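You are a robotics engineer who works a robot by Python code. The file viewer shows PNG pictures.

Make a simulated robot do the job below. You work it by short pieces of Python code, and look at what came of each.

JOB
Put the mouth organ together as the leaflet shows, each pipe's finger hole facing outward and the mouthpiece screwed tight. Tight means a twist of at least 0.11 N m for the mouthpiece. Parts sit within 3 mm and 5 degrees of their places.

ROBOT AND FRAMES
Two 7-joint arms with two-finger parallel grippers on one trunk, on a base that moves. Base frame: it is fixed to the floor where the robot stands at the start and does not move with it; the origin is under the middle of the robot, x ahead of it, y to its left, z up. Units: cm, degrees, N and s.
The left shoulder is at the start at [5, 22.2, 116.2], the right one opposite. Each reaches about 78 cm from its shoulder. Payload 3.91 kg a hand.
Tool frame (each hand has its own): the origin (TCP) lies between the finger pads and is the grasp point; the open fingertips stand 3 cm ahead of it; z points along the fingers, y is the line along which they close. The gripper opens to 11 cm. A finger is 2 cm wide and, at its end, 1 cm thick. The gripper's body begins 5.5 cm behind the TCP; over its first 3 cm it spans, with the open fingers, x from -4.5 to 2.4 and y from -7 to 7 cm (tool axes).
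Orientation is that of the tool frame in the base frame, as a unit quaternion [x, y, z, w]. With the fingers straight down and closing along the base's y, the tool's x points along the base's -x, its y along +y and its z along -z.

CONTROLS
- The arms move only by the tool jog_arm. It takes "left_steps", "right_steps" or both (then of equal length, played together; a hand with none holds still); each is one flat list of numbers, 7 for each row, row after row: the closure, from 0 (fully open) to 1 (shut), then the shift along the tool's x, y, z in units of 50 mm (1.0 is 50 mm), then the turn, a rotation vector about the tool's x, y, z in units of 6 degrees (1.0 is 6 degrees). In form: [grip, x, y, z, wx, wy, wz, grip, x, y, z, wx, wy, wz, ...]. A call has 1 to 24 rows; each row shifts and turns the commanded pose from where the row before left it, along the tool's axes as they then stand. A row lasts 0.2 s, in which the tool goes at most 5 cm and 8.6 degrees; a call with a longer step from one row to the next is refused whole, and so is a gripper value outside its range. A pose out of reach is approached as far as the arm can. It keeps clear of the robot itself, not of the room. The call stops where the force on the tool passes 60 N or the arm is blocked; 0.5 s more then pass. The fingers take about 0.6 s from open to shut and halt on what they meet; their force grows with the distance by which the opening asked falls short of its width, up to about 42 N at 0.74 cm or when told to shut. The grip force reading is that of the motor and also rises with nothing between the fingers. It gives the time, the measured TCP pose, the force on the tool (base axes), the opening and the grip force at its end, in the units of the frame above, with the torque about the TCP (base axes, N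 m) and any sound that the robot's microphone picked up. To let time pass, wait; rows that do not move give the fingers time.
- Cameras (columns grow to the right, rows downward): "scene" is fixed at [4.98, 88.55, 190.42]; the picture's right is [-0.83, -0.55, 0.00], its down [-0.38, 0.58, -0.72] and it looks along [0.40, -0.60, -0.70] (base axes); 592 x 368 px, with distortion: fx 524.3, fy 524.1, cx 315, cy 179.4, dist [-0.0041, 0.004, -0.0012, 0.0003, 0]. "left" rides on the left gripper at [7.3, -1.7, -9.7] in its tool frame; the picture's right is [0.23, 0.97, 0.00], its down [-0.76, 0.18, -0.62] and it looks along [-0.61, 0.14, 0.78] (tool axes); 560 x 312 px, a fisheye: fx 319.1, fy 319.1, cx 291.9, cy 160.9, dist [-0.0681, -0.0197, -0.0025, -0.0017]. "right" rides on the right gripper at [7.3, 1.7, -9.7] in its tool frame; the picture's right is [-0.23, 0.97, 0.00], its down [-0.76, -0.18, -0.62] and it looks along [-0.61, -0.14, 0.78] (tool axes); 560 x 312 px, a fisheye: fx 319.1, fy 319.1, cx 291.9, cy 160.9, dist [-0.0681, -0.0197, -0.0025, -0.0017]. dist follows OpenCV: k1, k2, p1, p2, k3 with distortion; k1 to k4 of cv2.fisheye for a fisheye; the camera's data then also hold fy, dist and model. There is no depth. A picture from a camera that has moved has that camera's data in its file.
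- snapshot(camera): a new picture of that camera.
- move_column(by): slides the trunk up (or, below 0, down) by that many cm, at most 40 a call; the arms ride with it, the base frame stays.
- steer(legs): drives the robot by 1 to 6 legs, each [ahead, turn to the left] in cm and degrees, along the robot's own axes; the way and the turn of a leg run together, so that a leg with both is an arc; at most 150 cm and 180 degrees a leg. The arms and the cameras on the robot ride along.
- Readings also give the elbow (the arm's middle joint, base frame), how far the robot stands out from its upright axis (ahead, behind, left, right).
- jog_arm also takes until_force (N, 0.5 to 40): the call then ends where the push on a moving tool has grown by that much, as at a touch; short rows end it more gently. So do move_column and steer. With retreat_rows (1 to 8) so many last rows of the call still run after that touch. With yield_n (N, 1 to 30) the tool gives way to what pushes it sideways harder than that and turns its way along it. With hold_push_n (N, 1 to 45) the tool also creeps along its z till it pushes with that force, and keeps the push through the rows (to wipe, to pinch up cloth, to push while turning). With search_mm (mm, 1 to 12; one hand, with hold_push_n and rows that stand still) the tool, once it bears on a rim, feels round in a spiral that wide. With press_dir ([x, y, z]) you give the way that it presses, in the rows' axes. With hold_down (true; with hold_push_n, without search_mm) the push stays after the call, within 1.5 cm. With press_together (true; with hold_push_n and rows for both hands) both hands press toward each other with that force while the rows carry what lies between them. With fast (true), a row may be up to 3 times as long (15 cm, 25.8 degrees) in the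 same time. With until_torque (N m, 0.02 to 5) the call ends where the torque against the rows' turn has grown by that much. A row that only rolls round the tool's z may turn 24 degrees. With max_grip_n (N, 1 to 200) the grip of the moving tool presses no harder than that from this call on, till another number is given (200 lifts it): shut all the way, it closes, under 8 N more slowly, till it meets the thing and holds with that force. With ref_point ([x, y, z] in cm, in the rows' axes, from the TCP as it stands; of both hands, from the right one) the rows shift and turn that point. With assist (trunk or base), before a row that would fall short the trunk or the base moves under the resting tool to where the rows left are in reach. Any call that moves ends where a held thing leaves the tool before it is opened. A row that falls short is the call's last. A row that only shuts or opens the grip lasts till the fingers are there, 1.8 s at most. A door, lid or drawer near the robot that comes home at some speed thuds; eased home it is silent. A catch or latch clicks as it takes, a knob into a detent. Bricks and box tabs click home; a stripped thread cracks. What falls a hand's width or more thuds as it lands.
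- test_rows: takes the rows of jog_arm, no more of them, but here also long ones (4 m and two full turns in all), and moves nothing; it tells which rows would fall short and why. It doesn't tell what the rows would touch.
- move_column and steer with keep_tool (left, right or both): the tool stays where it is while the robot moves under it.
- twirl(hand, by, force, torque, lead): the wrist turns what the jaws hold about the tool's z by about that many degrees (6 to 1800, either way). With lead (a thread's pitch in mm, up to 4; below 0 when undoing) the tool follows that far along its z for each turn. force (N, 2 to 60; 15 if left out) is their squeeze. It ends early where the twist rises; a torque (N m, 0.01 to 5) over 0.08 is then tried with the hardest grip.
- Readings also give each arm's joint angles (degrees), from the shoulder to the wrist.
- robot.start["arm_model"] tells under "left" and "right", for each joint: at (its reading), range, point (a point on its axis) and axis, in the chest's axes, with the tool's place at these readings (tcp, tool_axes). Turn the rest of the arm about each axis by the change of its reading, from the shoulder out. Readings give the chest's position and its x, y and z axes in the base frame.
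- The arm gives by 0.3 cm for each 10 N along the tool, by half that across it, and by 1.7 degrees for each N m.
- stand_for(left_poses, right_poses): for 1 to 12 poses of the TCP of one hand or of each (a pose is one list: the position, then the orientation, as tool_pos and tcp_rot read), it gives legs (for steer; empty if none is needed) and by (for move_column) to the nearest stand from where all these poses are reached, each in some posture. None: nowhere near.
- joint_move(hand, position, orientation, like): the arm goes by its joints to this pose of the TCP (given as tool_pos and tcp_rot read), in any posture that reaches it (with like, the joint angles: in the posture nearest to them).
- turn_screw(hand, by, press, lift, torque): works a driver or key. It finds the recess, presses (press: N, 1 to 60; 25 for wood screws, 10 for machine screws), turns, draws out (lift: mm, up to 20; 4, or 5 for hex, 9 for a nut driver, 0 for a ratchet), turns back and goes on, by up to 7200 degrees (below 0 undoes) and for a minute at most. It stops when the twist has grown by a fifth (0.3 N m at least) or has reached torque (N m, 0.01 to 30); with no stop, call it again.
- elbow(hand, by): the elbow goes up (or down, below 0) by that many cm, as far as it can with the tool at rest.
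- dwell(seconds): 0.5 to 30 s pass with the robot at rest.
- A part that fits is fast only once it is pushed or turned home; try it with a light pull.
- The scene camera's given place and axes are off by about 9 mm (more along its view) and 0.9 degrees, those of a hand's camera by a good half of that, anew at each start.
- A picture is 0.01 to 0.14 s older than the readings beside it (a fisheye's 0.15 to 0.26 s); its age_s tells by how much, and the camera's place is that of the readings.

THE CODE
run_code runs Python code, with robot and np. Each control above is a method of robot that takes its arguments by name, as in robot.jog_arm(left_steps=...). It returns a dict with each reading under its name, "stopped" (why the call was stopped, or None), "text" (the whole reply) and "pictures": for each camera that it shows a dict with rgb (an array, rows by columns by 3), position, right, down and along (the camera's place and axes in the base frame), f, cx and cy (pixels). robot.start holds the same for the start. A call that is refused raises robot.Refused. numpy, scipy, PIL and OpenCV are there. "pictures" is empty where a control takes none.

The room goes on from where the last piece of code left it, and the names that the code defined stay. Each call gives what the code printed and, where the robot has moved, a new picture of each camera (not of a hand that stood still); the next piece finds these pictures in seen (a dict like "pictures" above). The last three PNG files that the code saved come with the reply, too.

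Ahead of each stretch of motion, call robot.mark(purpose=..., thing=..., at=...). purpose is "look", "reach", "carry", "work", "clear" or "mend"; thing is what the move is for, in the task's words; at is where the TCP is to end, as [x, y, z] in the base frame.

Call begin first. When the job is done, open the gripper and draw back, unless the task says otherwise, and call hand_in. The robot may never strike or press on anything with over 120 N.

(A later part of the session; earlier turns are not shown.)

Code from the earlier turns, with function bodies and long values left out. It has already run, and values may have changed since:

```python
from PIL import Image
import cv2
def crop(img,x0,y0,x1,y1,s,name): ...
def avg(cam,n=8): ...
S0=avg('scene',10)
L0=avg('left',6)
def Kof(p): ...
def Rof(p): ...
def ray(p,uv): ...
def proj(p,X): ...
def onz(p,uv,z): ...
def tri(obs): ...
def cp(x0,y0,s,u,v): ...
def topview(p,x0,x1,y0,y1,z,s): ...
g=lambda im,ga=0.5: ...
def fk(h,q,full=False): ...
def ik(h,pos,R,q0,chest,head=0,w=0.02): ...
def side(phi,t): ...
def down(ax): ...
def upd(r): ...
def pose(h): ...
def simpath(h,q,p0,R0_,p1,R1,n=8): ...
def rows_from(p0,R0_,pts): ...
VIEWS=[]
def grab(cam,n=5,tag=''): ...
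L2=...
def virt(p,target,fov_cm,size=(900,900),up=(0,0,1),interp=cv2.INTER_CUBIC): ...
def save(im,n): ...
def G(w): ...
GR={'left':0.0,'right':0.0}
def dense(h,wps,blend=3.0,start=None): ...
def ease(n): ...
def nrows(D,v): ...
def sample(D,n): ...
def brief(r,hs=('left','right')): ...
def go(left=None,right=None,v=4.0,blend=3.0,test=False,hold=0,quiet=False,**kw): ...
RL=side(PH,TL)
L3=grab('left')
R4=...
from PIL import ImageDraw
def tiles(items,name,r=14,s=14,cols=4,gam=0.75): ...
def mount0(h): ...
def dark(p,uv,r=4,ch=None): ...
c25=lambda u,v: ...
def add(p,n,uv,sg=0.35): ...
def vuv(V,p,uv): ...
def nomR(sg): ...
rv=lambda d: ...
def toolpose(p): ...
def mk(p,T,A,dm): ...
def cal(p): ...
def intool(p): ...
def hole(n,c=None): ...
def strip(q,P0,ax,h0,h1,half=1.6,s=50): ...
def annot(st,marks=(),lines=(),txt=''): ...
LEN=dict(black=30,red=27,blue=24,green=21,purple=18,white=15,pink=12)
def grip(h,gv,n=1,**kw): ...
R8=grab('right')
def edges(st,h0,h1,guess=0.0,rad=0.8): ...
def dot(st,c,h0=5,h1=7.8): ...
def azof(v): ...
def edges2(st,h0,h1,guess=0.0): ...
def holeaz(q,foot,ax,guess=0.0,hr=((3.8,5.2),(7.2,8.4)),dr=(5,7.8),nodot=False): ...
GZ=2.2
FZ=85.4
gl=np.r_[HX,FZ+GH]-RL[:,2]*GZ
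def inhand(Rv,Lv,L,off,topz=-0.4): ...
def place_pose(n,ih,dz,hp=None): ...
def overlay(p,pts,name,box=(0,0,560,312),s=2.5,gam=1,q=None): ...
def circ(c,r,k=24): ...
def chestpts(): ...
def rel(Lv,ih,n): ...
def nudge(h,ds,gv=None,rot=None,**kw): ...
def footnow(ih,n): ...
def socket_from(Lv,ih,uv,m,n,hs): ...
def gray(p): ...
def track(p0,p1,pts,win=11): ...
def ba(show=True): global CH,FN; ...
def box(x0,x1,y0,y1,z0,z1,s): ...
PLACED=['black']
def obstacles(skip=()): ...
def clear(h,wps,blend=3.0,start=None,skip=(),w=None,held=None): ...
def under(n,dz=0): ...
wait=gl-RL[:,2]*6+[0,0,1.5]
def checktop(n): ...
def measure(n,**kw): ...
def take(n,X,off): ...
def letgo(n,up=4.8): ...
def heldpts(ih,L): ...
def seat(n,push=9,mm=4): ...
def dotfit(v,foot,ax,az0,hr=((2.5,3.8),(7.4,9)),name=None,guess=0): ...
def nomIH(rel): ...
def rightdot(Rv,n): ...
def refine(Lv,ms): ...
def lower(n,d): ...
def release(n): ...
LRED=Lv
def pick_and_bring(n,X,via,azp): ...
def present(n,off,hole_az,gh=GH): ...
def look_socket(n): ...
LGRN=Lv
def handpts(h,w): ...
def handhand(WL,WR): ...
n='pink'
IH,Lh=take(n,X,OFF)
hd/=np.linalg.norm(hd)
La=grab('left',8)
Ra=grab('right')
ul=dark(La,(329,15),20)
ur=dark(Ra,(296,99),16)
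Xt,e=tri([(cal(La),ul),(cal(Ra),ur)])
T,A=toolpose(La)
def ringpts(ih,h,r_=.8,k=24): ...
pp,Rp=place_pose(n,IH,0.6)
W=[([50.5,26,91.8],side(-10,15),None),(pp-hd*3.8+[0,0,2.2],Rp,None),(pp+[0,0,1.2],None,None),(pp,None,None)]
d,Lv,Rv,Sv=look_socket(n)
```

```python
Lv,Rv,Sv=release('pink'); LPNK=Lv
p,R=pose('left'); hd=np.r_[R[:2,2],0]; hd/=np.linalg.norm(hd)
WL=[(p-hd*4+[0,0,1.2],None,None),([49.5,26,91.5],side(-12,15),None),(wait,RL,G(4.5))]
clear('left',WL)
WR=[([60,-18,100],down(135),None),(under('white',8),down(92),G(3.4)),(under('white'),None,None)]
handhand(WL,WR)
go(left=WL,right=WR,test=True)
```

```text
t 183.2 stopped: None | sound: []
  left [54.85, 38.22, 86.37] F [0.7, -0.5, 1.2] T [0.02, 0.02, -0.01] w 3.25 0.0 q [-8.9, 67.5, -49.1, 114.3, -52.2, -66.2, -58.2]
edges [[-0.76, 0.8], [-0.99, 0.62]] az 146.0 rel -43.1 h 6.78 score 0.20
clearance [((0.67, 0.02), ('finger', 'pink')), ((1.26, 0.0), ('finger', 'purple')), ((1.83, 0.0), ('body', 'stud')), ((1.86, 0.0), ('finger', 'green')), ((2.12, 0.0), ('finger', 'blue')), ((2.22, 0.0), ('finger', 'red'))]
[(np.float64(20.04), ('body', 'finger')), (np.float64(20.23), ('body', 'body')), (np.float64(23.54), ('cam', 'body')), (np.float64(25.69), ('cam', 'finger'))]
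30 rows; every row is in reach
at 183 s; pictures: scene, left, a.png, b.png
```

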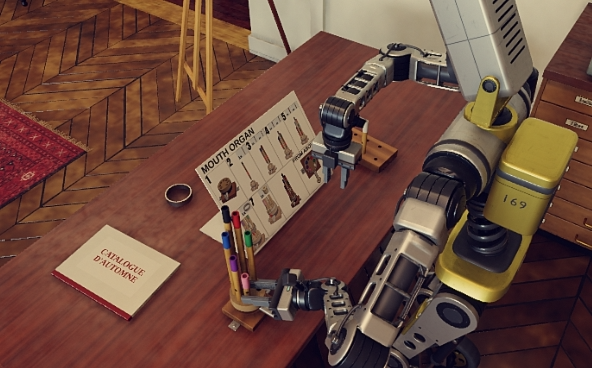

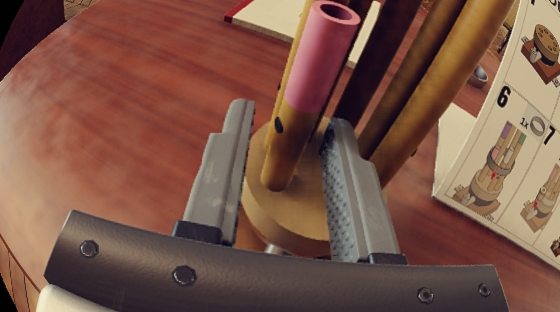

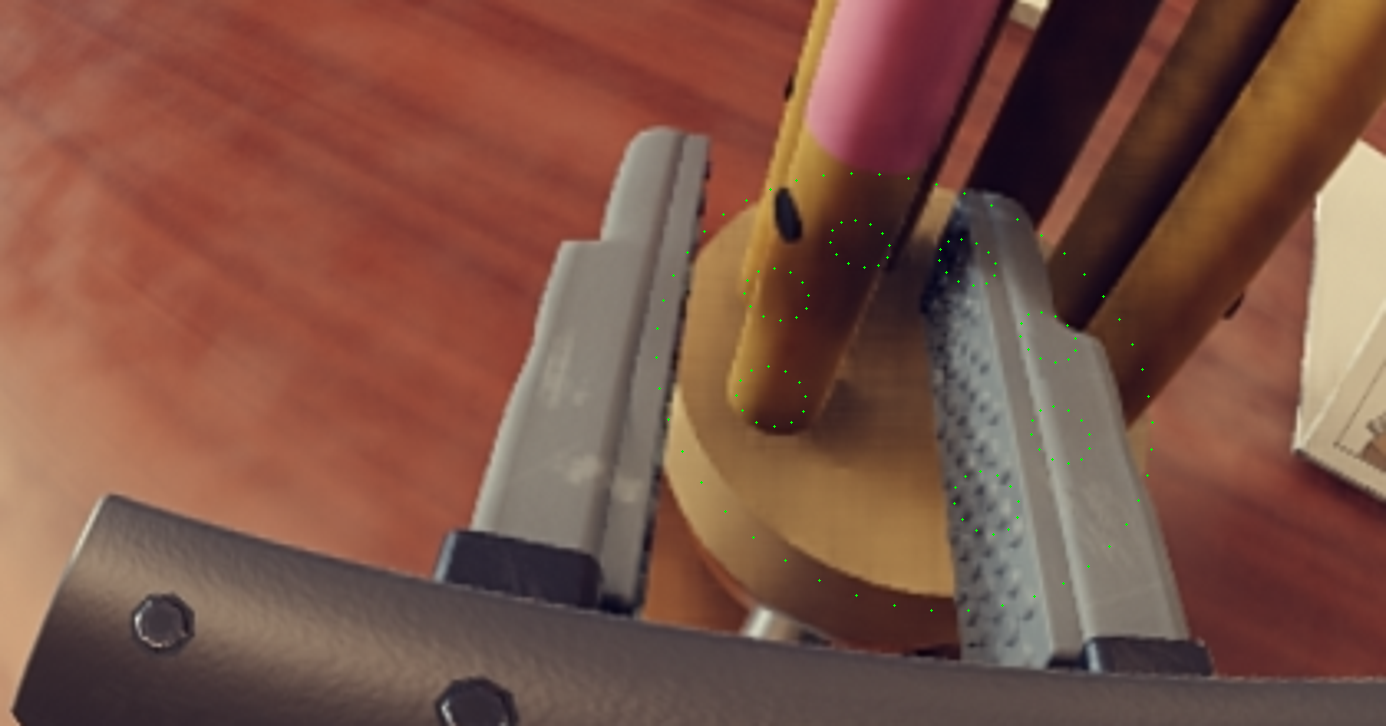

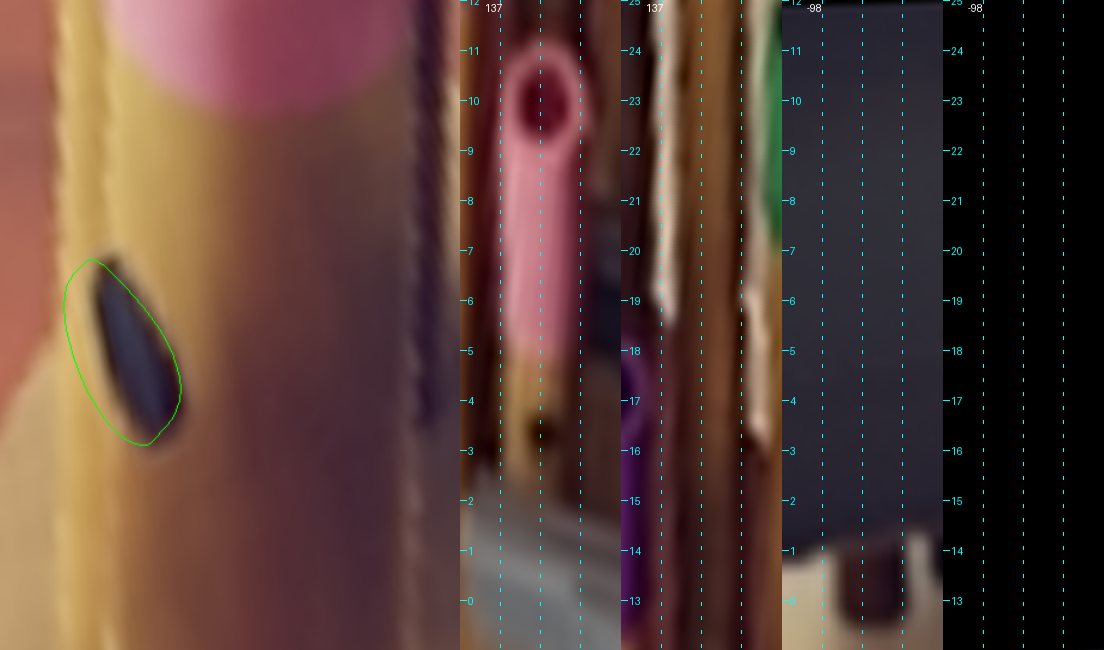

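```python
WR=[([60,-18,100],down(185),None),(under('white',8),down(157),G(3.4)),(under('white'),None,None)]
robot.mark(purpose='reach',thing='white pipe',at=under('white').tolist())
r=go(left=WL,right=WR,v=3.8)
v,X=checktop('white')
```

```text
t 188.1 stopped: None | sound: []
  left [47.93, 14.87, 94.74] F [-0.2, -0.4, -0.7] T [-0.02, 0.0, 0.01] w 4.44 0.1 q [12.5, 80.0, -64.5, 130.1, -138.7, -13.5, 2.6]
  right [63.58, -28.48, 89.51] F [0.0, -0.1, -0.1] T [-0.02, 0.01, 0.0] w 3.47 0.1 q [66.5, 53.5, -82.2, 92.6, 75.8, -79.5, 62.4]
   err left [-0.11  0.01 -0.28] [ 0.38  0.3  -0.4 ]
   err right [-0.03 -0.03 -0.14] [0.16 0.2  0.04]
top in tool [ 0.04  0.12 -0.35] [300.65 163.48]
at 188 s; pictures: scene, right, left
```

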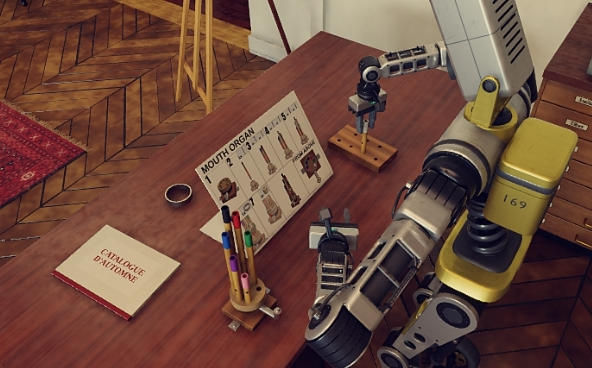

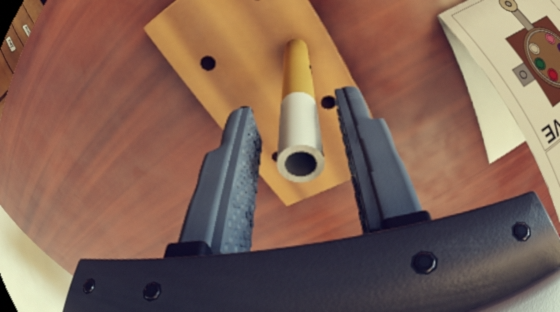

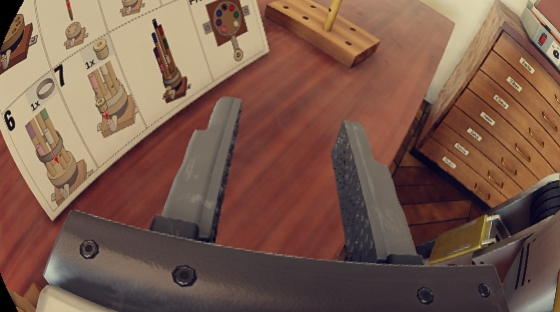

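```python
o=pick_and_bring('white',X,[(0,0,7)],222)
```

```text
rack OFF 265.95682008184474
t 189.6 stopped: None | sound: []
  right [63.52, -28.43, 89.49] F [0.5, 0.0, 0.1] T [-0.01, 0.02, -0.03] w 1.49 20.8 q [66.5, 53.3, -82.2, 92.7, 75.6, -79.6, 62.7]
t 193.0 stopped: None | sound: []
  right [54.48, 2.19, 100.1] F [0.2, -0.2, -0.2] T [-0.01, -0.01, -0.02] w 1.49 20.4 q [80.2, 11.6, -84.7, 101.2, 81.2, -95.2, 46.8]
   err right [-0.02  0.19  0.05] [-0.25  0.02 -0.06]
edges [[-0.82, 0.78], [-0.81, 0.78]] c -0.01 dot u 0.10 (-0.23..0.43) h 6.37 rel 7.1 cam az 113.6 -> az 120.7
OFF 258.82638309407366
pipe in left tool [ 0.49  0.54 14.61]
at 193 s; pictures: scene, right, b.png
```

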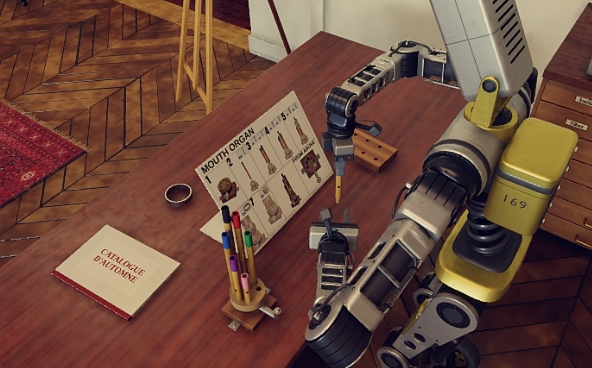

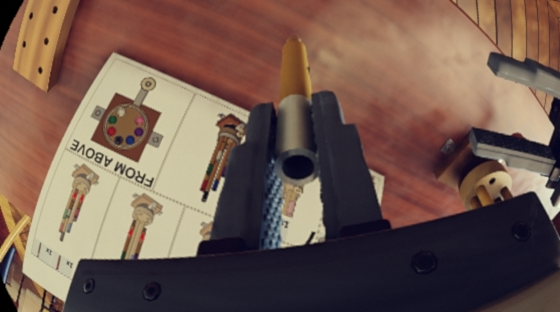

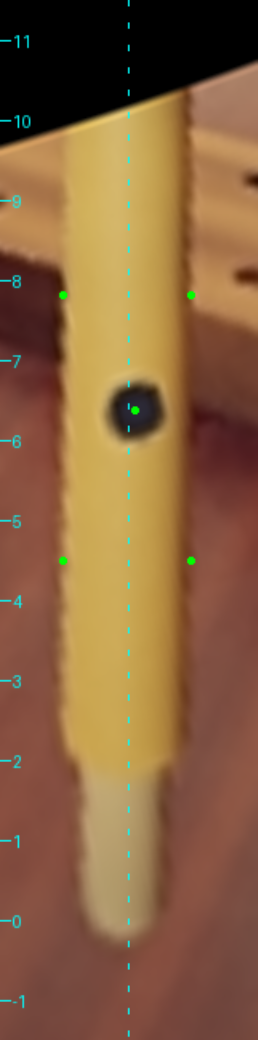

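```python
n='white'; OFF=259.3
assert handhand([(gl,RL,G(3.6))],[([52,8,FZ+14.65],down(182-OFF),None)])>0.9
X,Lv,Rv=present(n,OFF,182)
assert abs(X[1])<.5 and abs(X[2]-GZ)<.5
IH,Lh=take(n,X,OFF)
letgo(n)
pp,Rp=place_pose(n,IH,0.6); hd=np.r_[Rp[:2,2],0]; hd/=np.linalg.norm(hd); print(pp,azof(hd))
W=[([49.5,28,91.8],side(-30,15),None),(pp-hd*5+[0,0,2.2],Rp,None),(pp+[0,0,1.2],None,None),(pp,None,None)]
clear('left',W,blend=2,held=heldpts(IH,LEN[n])); go(left=W,test=True)
La=grab('left',8); Ra=grab('right'); T,A=toolpose(La)
overlay(La,np.vstack([ringpts(IH,h) for h in (2,11)]),'a.png',box=(240,0,380,220),s=5,q=intool(La))
overlay(Ra,np.vstack([T+ringpts(IH,15)@A.T,T+np.array([[1,y,z] for y in(-1.8,-.85,.85,1.8) for z in (3,.2)])@A.T]),'c.png',box=(250,20,370,130),s=8)
```

```text
[(np.float64(2.96), ('cam', 'body')), (np.float64(4.09), ('finger', 'finger')), (np.float64(5.5), ('body', 'finger')), (np.float64(6.0), ('cam', 'finger'))]
t 196.1 stopped: None | sound: []
  left [50.96, 9.66, 92.25] F [-0.5, 0.1, 0.1] T [-0.01, 0.02, 0.04] w 3.56 0.1 q [12.6, 64.1, -61.3, 124.1, -137.4, -3.3, -2.6]
  right [51.92, 7.87, 99.93] F [-0.5, 0.9, -0.1] T [0.03, 0.0, -0.02] w 1.48 19.8 q [82.6, 1.3, -87.9, 96.7, 82.6, -92.8, -7.8]
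   err left [ 0.02 -0.18  0.28] [ 0.06 -0.23  0.26]
   err right [-0.08 -0.13 -0.12] [ 0.18 -0.14  0.21]
edges [[-0.83, 0.76], [-0.8, 0.76]] c -0.01 dot u 0.01 (0.01..0.01) h 6.00 rel 1.0 cam az 109.1 -> az 110.1
edges [[-0.82, 0.76], [-0.81, 0.76]] az 181.0 rel 71.9 h 6.94 score 0.20
OFF 258.1660375553681
pipe in left tool [-0.4   0.03  2.19]
t 197.3 stopped: None | sound: []
  left [50.96, 9.68, 92.26] F [-1.0, -0.8, 0.2] T [0.0, -0.03, 0.01] w 1.45 30.6 q [12.7, 64.2, -61.4, 124.1, -137.4, -3.4, -2.6]
  right [51.94, 7.86, 99.93] F [0.0, 0.0, 0.4] T [-0.01, 0.01, -0.03] w 1.49 20.7 q [82.6, 1.3, -87.9, 96.7, 82.6, -92.8, -7.7]
foot [-6.21  0.    3.75] tilt 14.836265075430713 hole az now 181.98603576800664
t 198.8 stopped: None | sound: []
  left [50.97, 9.68, 92.27] F [0.0, -0.8, 0.1] T [-0.03, 0.01, 0.01] w 1.45 30.8 q [12.7, 64.2, -61.4, 124.1, -137.4, -3.4, -2.6]
  right [52.0, 7.93, 104.75] F [-1.1, 0.4, 0.1] T [0.0, -0.01, -0.03] w 3.49 0.2 q [86.7, 0.8, -82.9, 96.6, 87.3, -97.3, -7.4]
[55.14 35.55 89.36] -17.32428153449839
clearance [((0.35, 1.0), ('finger', 'green')), ((0.5, 1.0), ('held', 'chest')), ((0.53, 1.0), ('held', 'green')), ((0.67, 1.0), ('finger', 'pink')), ((1.86, 1.0), ('finger', 'red')), ((2.19, 0.93), ('held', 'pink'))]
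11 rows; every row is in reach
at 199 s; pictures: scene, right, left, b.png, a.png, c.png
```

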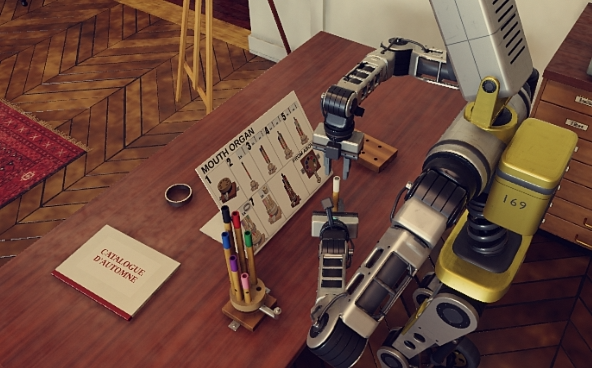

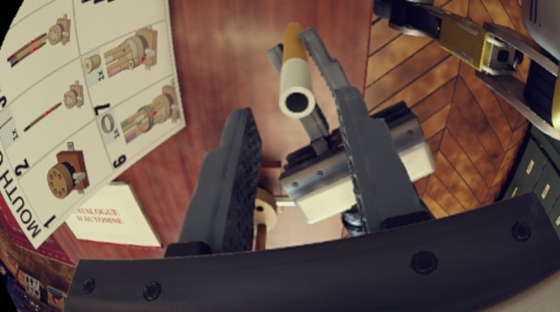

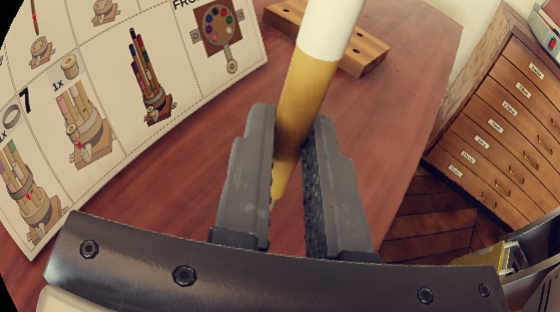

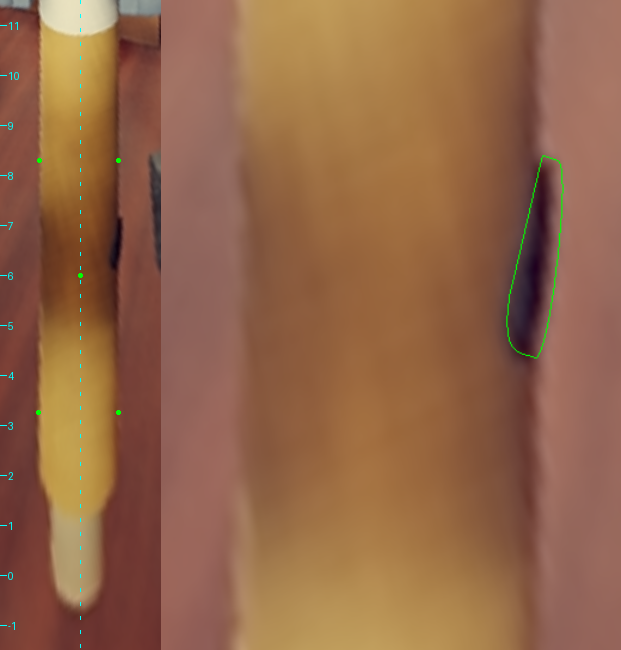

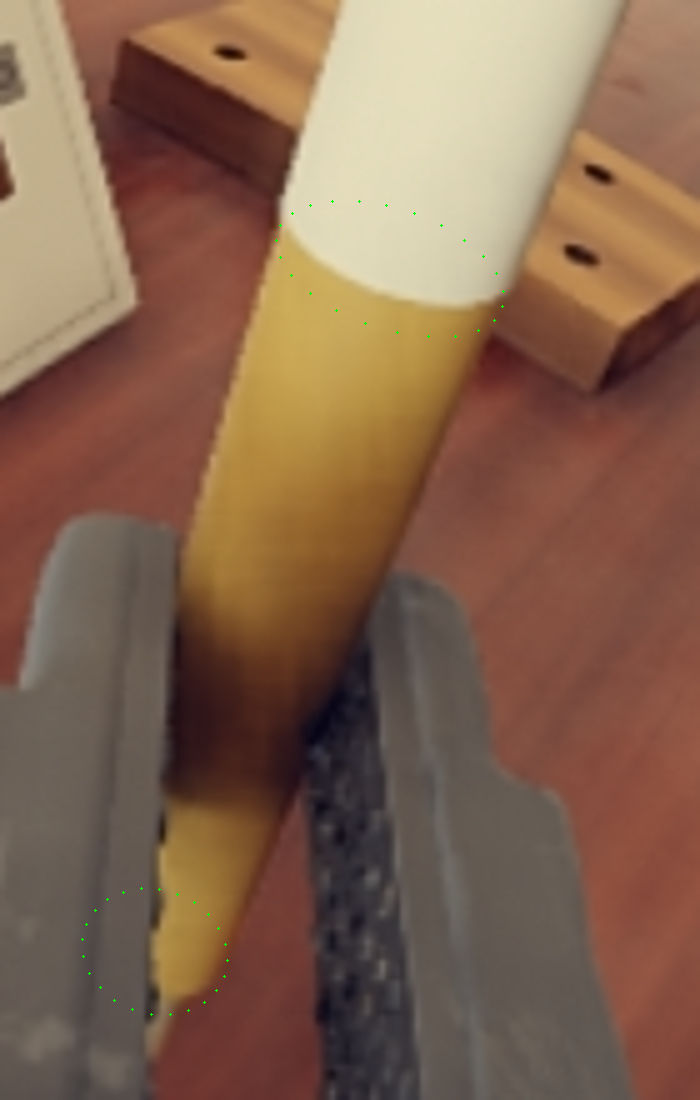

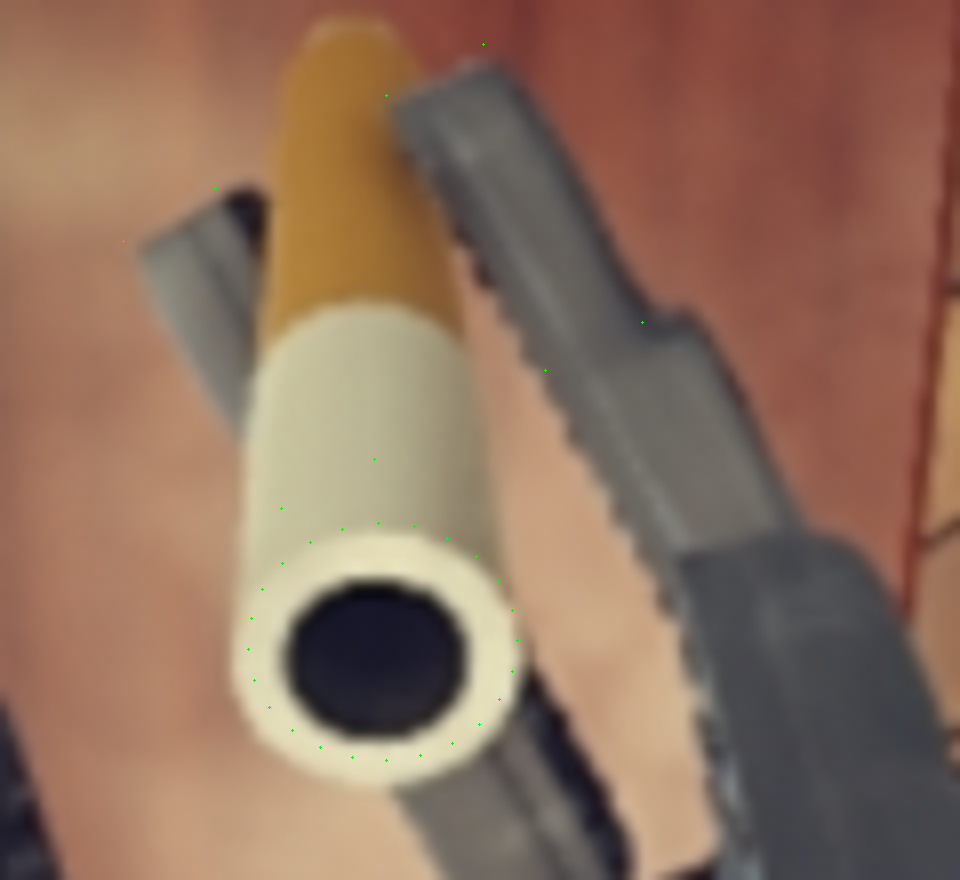

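```python
IH['foot']=IH['foot']+0.22*IH['ax']+[0,0,0.06]
pp,Rp=place_pose(n,IH,0.6)
W=[([49,28,91.8],side(-28,15),None),(pp-hd*6+[0,0,2.2],Rp,None),(pp+[0,0,1.2],None,None),(pp,None,None)]
clear('left',W,blend=2,held=heldpts(IH,LEN[n]))
robot.mark(purpose='carry',thing='white pipe',at=(pp-[0,0,2.6]).tolist())
r=go(left=W,blend=2,v=2.4)
d,Lv,Rv,Sv=look_socket(n)
```

```text
clearance [((0.41, 1.0), ('finger', 'green')), ((0.5, 1.0), ('held', 'chest')), ((0.53, 1.0), ('held', 'green')), ((0.68, 0.99), ('finger', 'pink')), ((1.92, 1.0), ('finger', 'red')), ((2.18, 0.93), ('held', 'pink'))]
t 202.6 stopped: None | sound: []
  left [54.89, 35.83, 88.99] F [0.1, 0.1, -0.4] T [-0.04, -0.02, -0.01] w 1.45 30.7 q [-43.3, 58.3, 2.6, 110.1, -130.5, -14.0, -1.0]
   err left [-0.19  0.26 -0.17] [-0.29  0.17 -0.19]
foot - socket [-0.12  0.14  0.47] lean [0.25 0.28] hole az err -0.28331774911840335
at 203 s; pictures: scene, left, a.png, b.png
```

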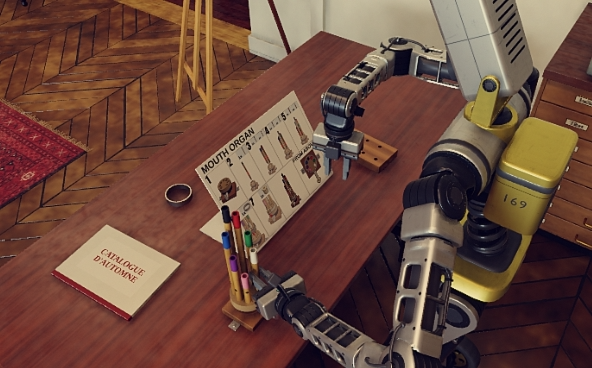

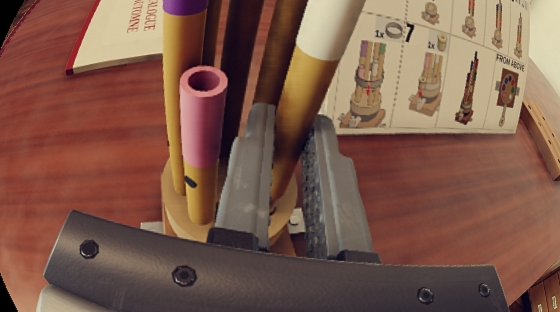

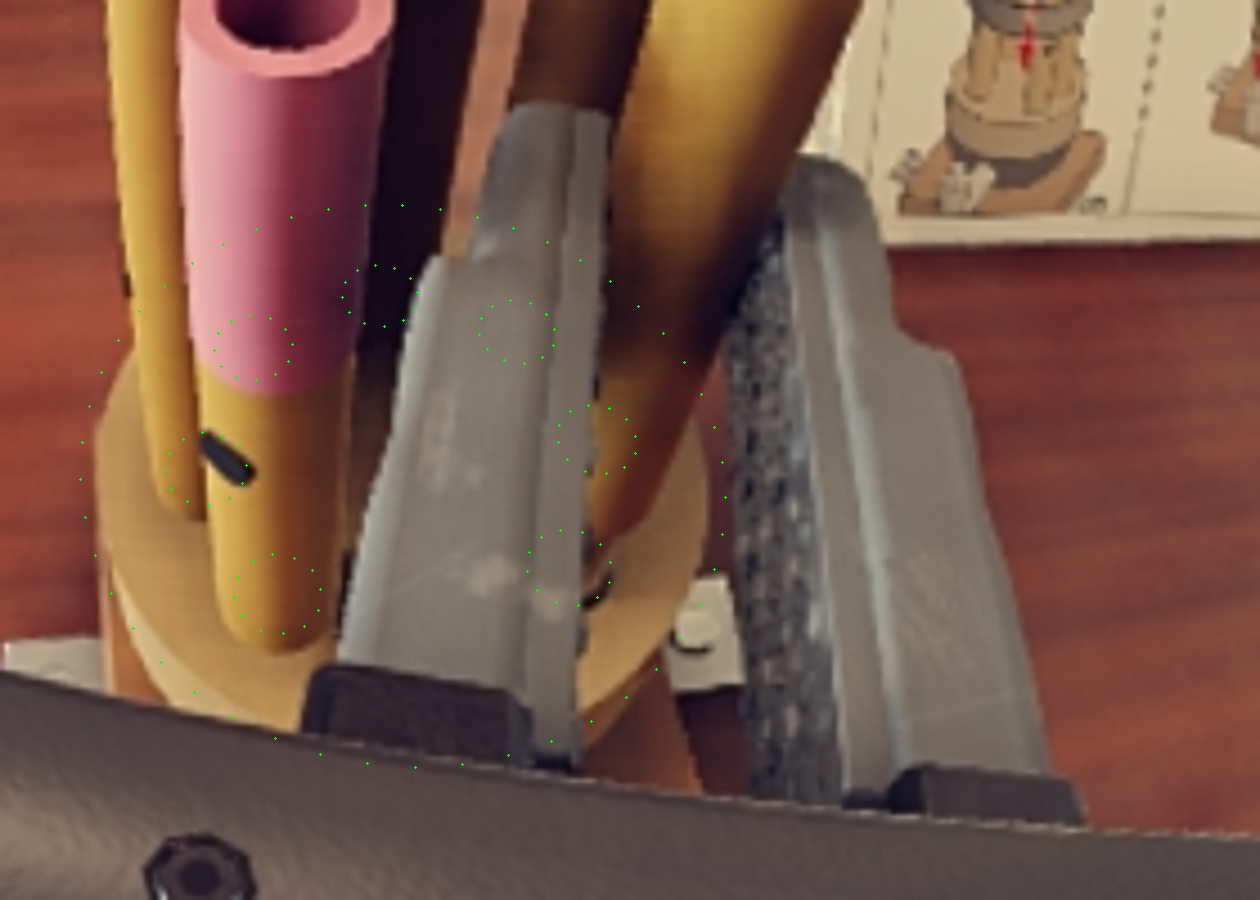

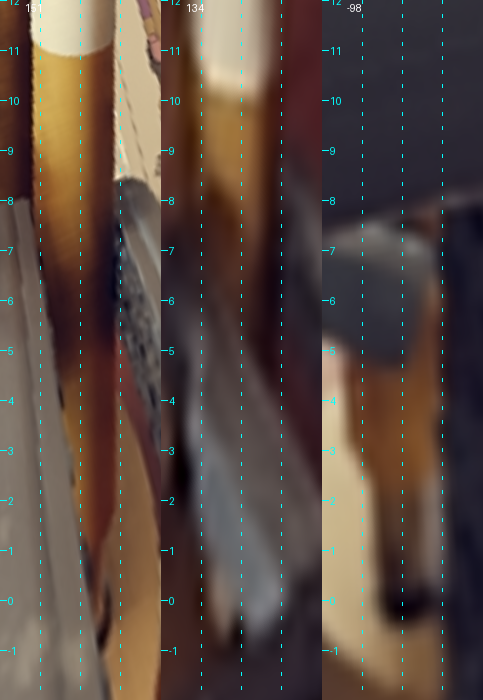

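```python
LW1=Lv
f=lower(n,d)
```

```text
t 205.2 stopped: stopped in row 10 (left hand): the force on the tool changed by as much as was asked; the commanded pose now lies on the row's line, as far along as the tool got | sound: []
  left [55.12, 35.44, 86.63] F [-0.1, -0.2, 1.0] T [0.01, -0.02, 0.01] w 1.45 30.8 q [-38.2, 56.6, -3.7, 105.9, -131.6, -16.0, -2.0]
   foot-socket [-0.   -0.15 -1.94] lean [0.31 0.15]
at 205 s; pictures: scene, left
```

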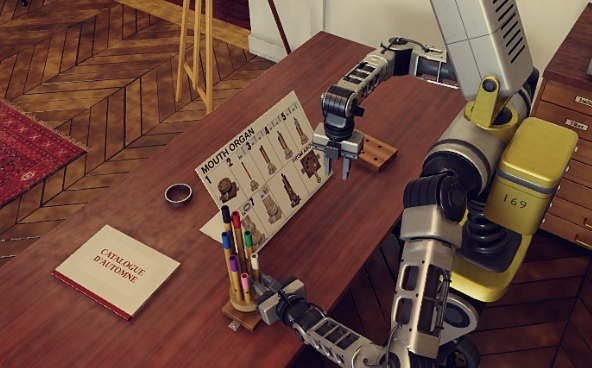

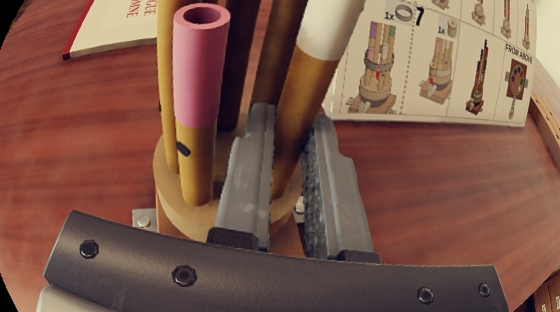

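```python
LW2=grab('left',8)
p,R=pose('left'); hd=np.r_[R[:2,2],0]; hd/=np.linalg.norm(hd)
tgt=p-hd*6+[0,0,1.2]
robot.mark(purpose='clear',thing='white pipe',at=tgt.tolist())
r=upd(robot.jog_arm(left_steps=[G(2.2),0,0,0,0,0,0])); GR['left']=G(2.2); brief(r,['left'])
PLACED.append('white')
assert 1.9<r['left_grip_width']<2.6
clear('left',[(tgt,None,None)])
r=go(left=[(tgt,None,None)],v=1.5)
LW3=grab('left',10); SW3=grab('scene',8); RW3=grab('right',8)
crop(LW3['rgb'],0,0,560,312,2.5,'a.png')
def stripz(v,n,a=0,b=8,s=100):
    st=strip(cal(v),hole(n),[0,0,1],a,b,half=1.3,s=s); return annot(st,lines=(-.8,0,.8),txt='%s %.1f'%(n,azof(st['n'])))
save(np.hstack([stripz(LW3,'white'),stripz(LW3,'pink'),stripz(LW2,'pink'),stripz(RW3,'white'),stripz(RW3,'green'),stripz(RW3,'red')]),'b.png')
```

```text
t 205.8 stopped: None | sound: []
  left [55.12, 35.44, 86.63] F [-0.7, 0.2, 0.8] T [0.0, -0.03, 0.01] w 2.15 0.1 q [-38.2, 56.6, -3.7, 105.9, -131.6, -16.0, -2.0]
clearance [((0.16, 0.0), ('finger', 'white')), ((0.48, 0.0), ('finger', 'pink')), ((0.59, 0.0), ('finger', 'green')), ((1.85, 0.0), ('finger', 'red')), ((2.1, 0.0), ('body', 'stud')), ((2.34, 0.0), ('finger', 'black'))]
t 207.4 stopped: None | sound: []
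  left [49.3, 37.27, 87.87] F [0.2, -1.0, 0.0] T [-0.03, 0.04, -0.01] w 2.15 0.0 q [-58.7, 59.4, 7.7, 110.6, -130.8, -25.0, -1.6]
   err left [-0.09  0.04  0.04] [ 0.01 -0.09  0.17]
at 207 s; pictures: scene, left, a.png, b.png
```

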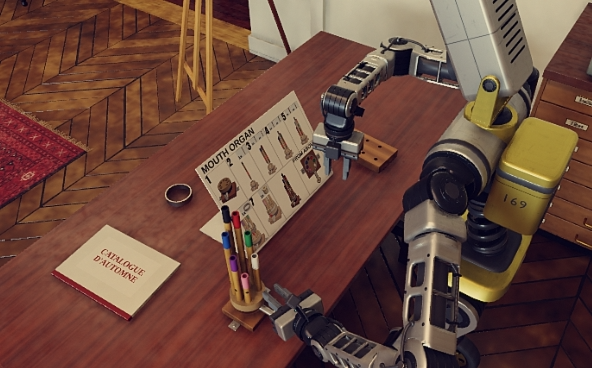

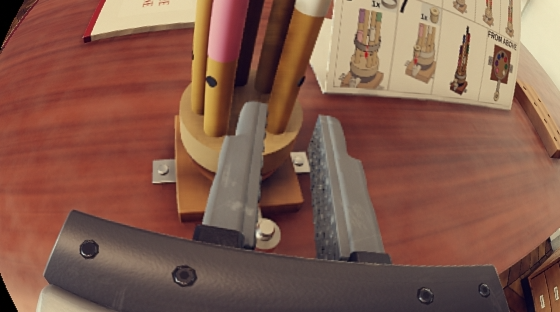

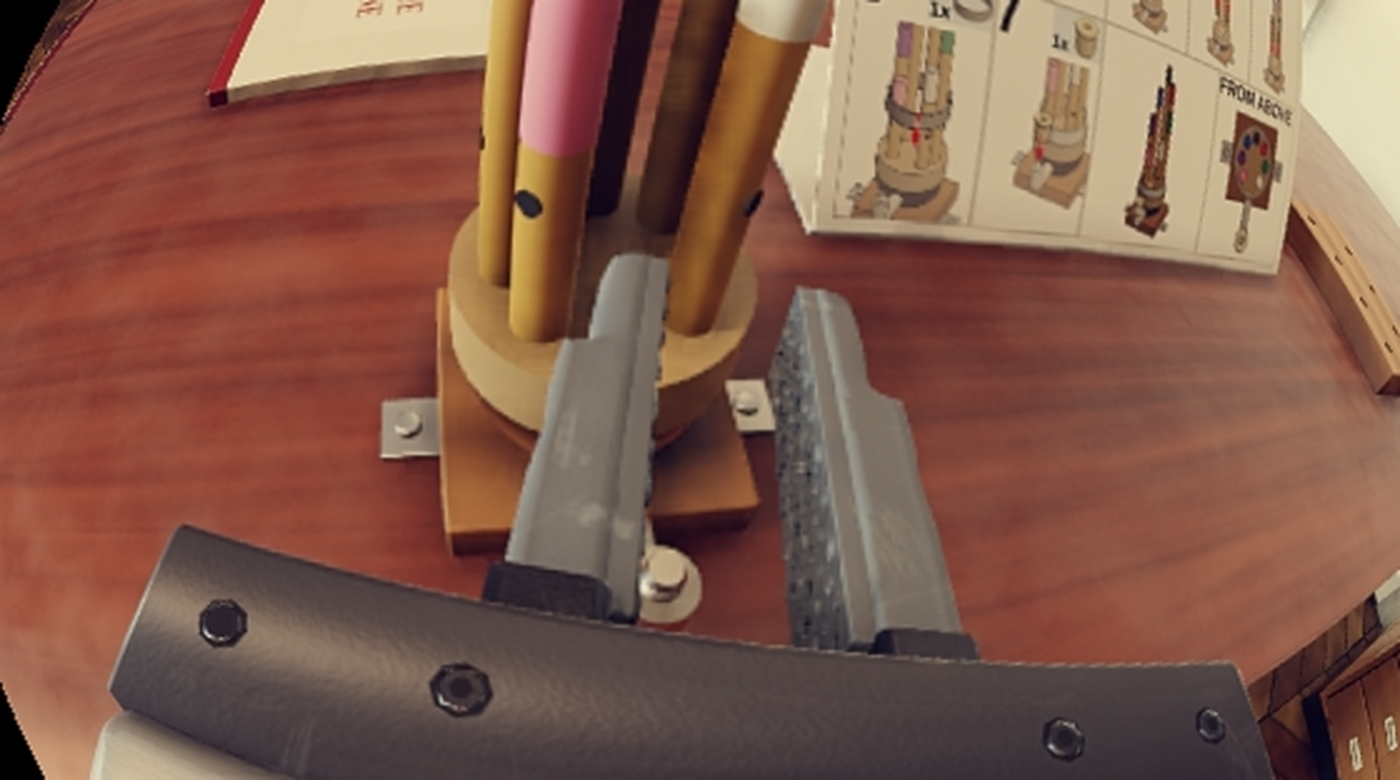

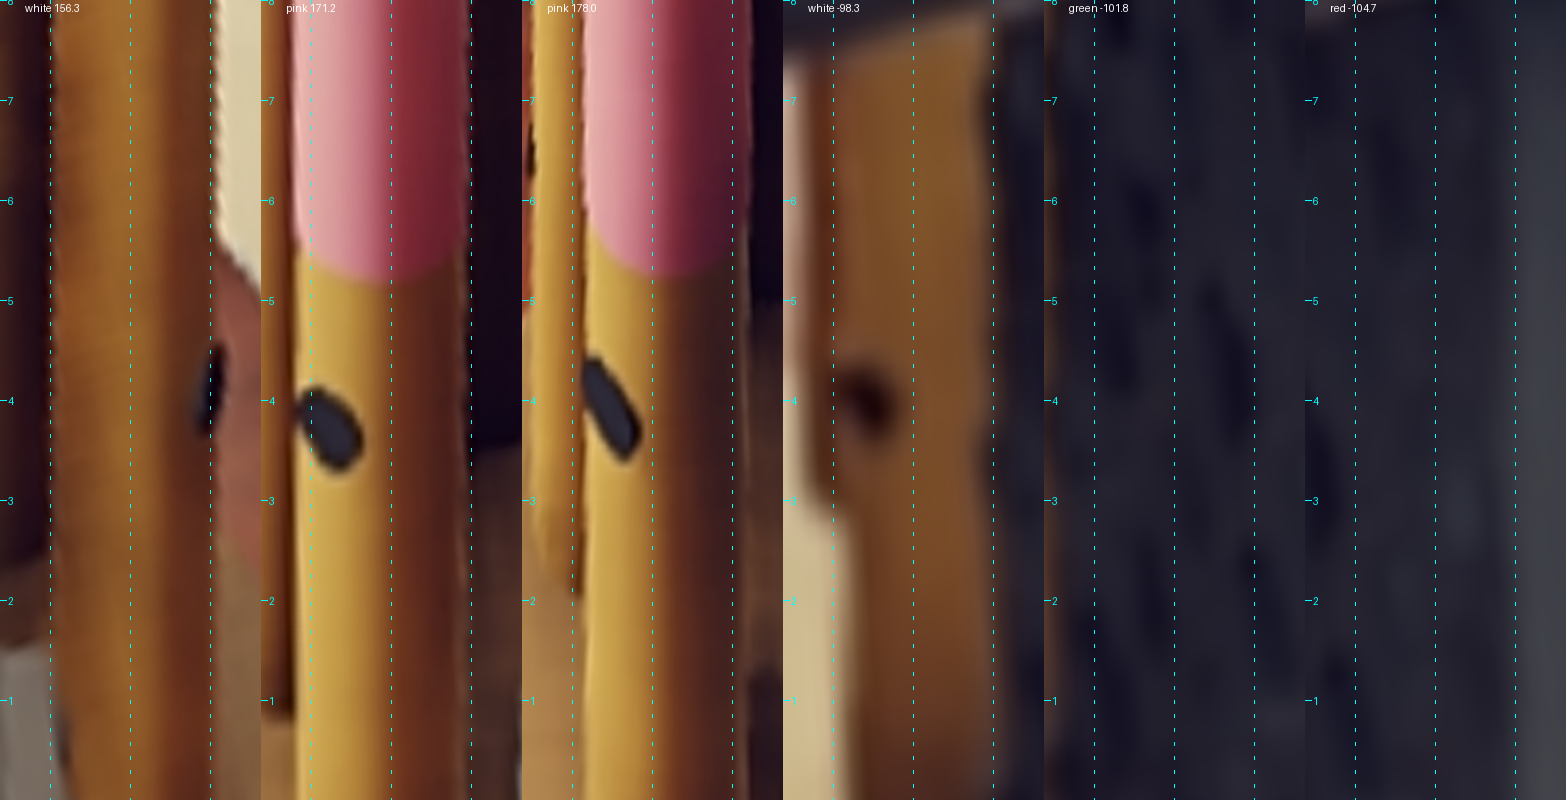

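```python
print([(v['id'],v['cam'][0]) for v in VIEWS[63:]])
def floor(v,z=0):
    im=Image.fromarray(g(topview(cal(v),-100,300,-150,330,z,1.5),.55).astype(np.uint8)); d=ImageDraw.Draw(im)
    for x in range(-100,301,50): d.line([(0,(300-x)*1.5),(720,(300-x)*1.5)],fill=(0,160,160)); d.text((2,(300-x)*1.5),'x%d'%x,fill='cyan')
    for y in range(-150,331,50): d.line([((330-y)*1.5,0),((330-y)*1.5,600)],fill=(0,160,160)); d.text(((330-y)*1.5+2,12),'y%d'%y,fill='cyan')
    return np.array(im)
LR1=VIEWS[LRED['id']-3]; LG1=VIEWS[LGRN['id']-3]
save(np.vstack([np.hstack([floor(a),floor(b)]) for a,b in ((S0,L0),(L2,L3))]),'a.png')
save(np.vstack([np.hstack([floor(a),floor(b)]) for a,b in ((LR1,LG1),(R4,R8))]),'b.png')
save(np.vstack([cv2.resize(g(v['rgb'],.55),None,fx=2.5,fy=2.5,interpolation=cv2.INTER_CUBIC) for v in (LR1,LG1)]),'c.png')
```

```text
[(63, 'r'), (64, 'l'), (65, 'r'), (66, 'l'), (67, 'r'), (68, 'l'), (69, 'r'), (70, 'l'), (71, 'r'), (72, 's'), (73, 'l'), (74, 'r'), (75, 's'), (76, 'r'), (77, 'l'), (78, 'r'), (79, 'l'), (80, 'r'), (81, 'l'), (82, 'r'), (83, 'l'), (84, 'r'), (85, 's'), (86, 'l'), (87, 'r'), (88, 's'), (89, 'r'), (90, 'l'), (91, 'r'), (92, 'l'), (93, 'r'), (94, 'l'), (95, 'r'), (96, 'l'), (97, 'r'), (98, 's'), (99, 'l'), (100, 'r'), (101, 's'), (102, 'r'), (103, 'l'), (104, 'r'), (105, 'l'), (106, 'r'), (107, 'l'), (108, 'r'), (109, 'l'), (110, 'r'), (111, 'l'), (112, 'r'), (113, 's'), (114, 'l'), (115, 'r'), (116, 's'), (117, 'r'), (118, 'l'), (119, 'r'), (120, 'l'), (121, 'r'), (122, 'l'), (123, 'r'), (124, 'l'), (125, 'r'), (126, 'l'), (127, 'r'), (128, 's'), (129, 'l'), (130, 'l'), (131, 's'), (132, 'r')]
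at 207 s; pictures: a.png, b.png, c.png
```

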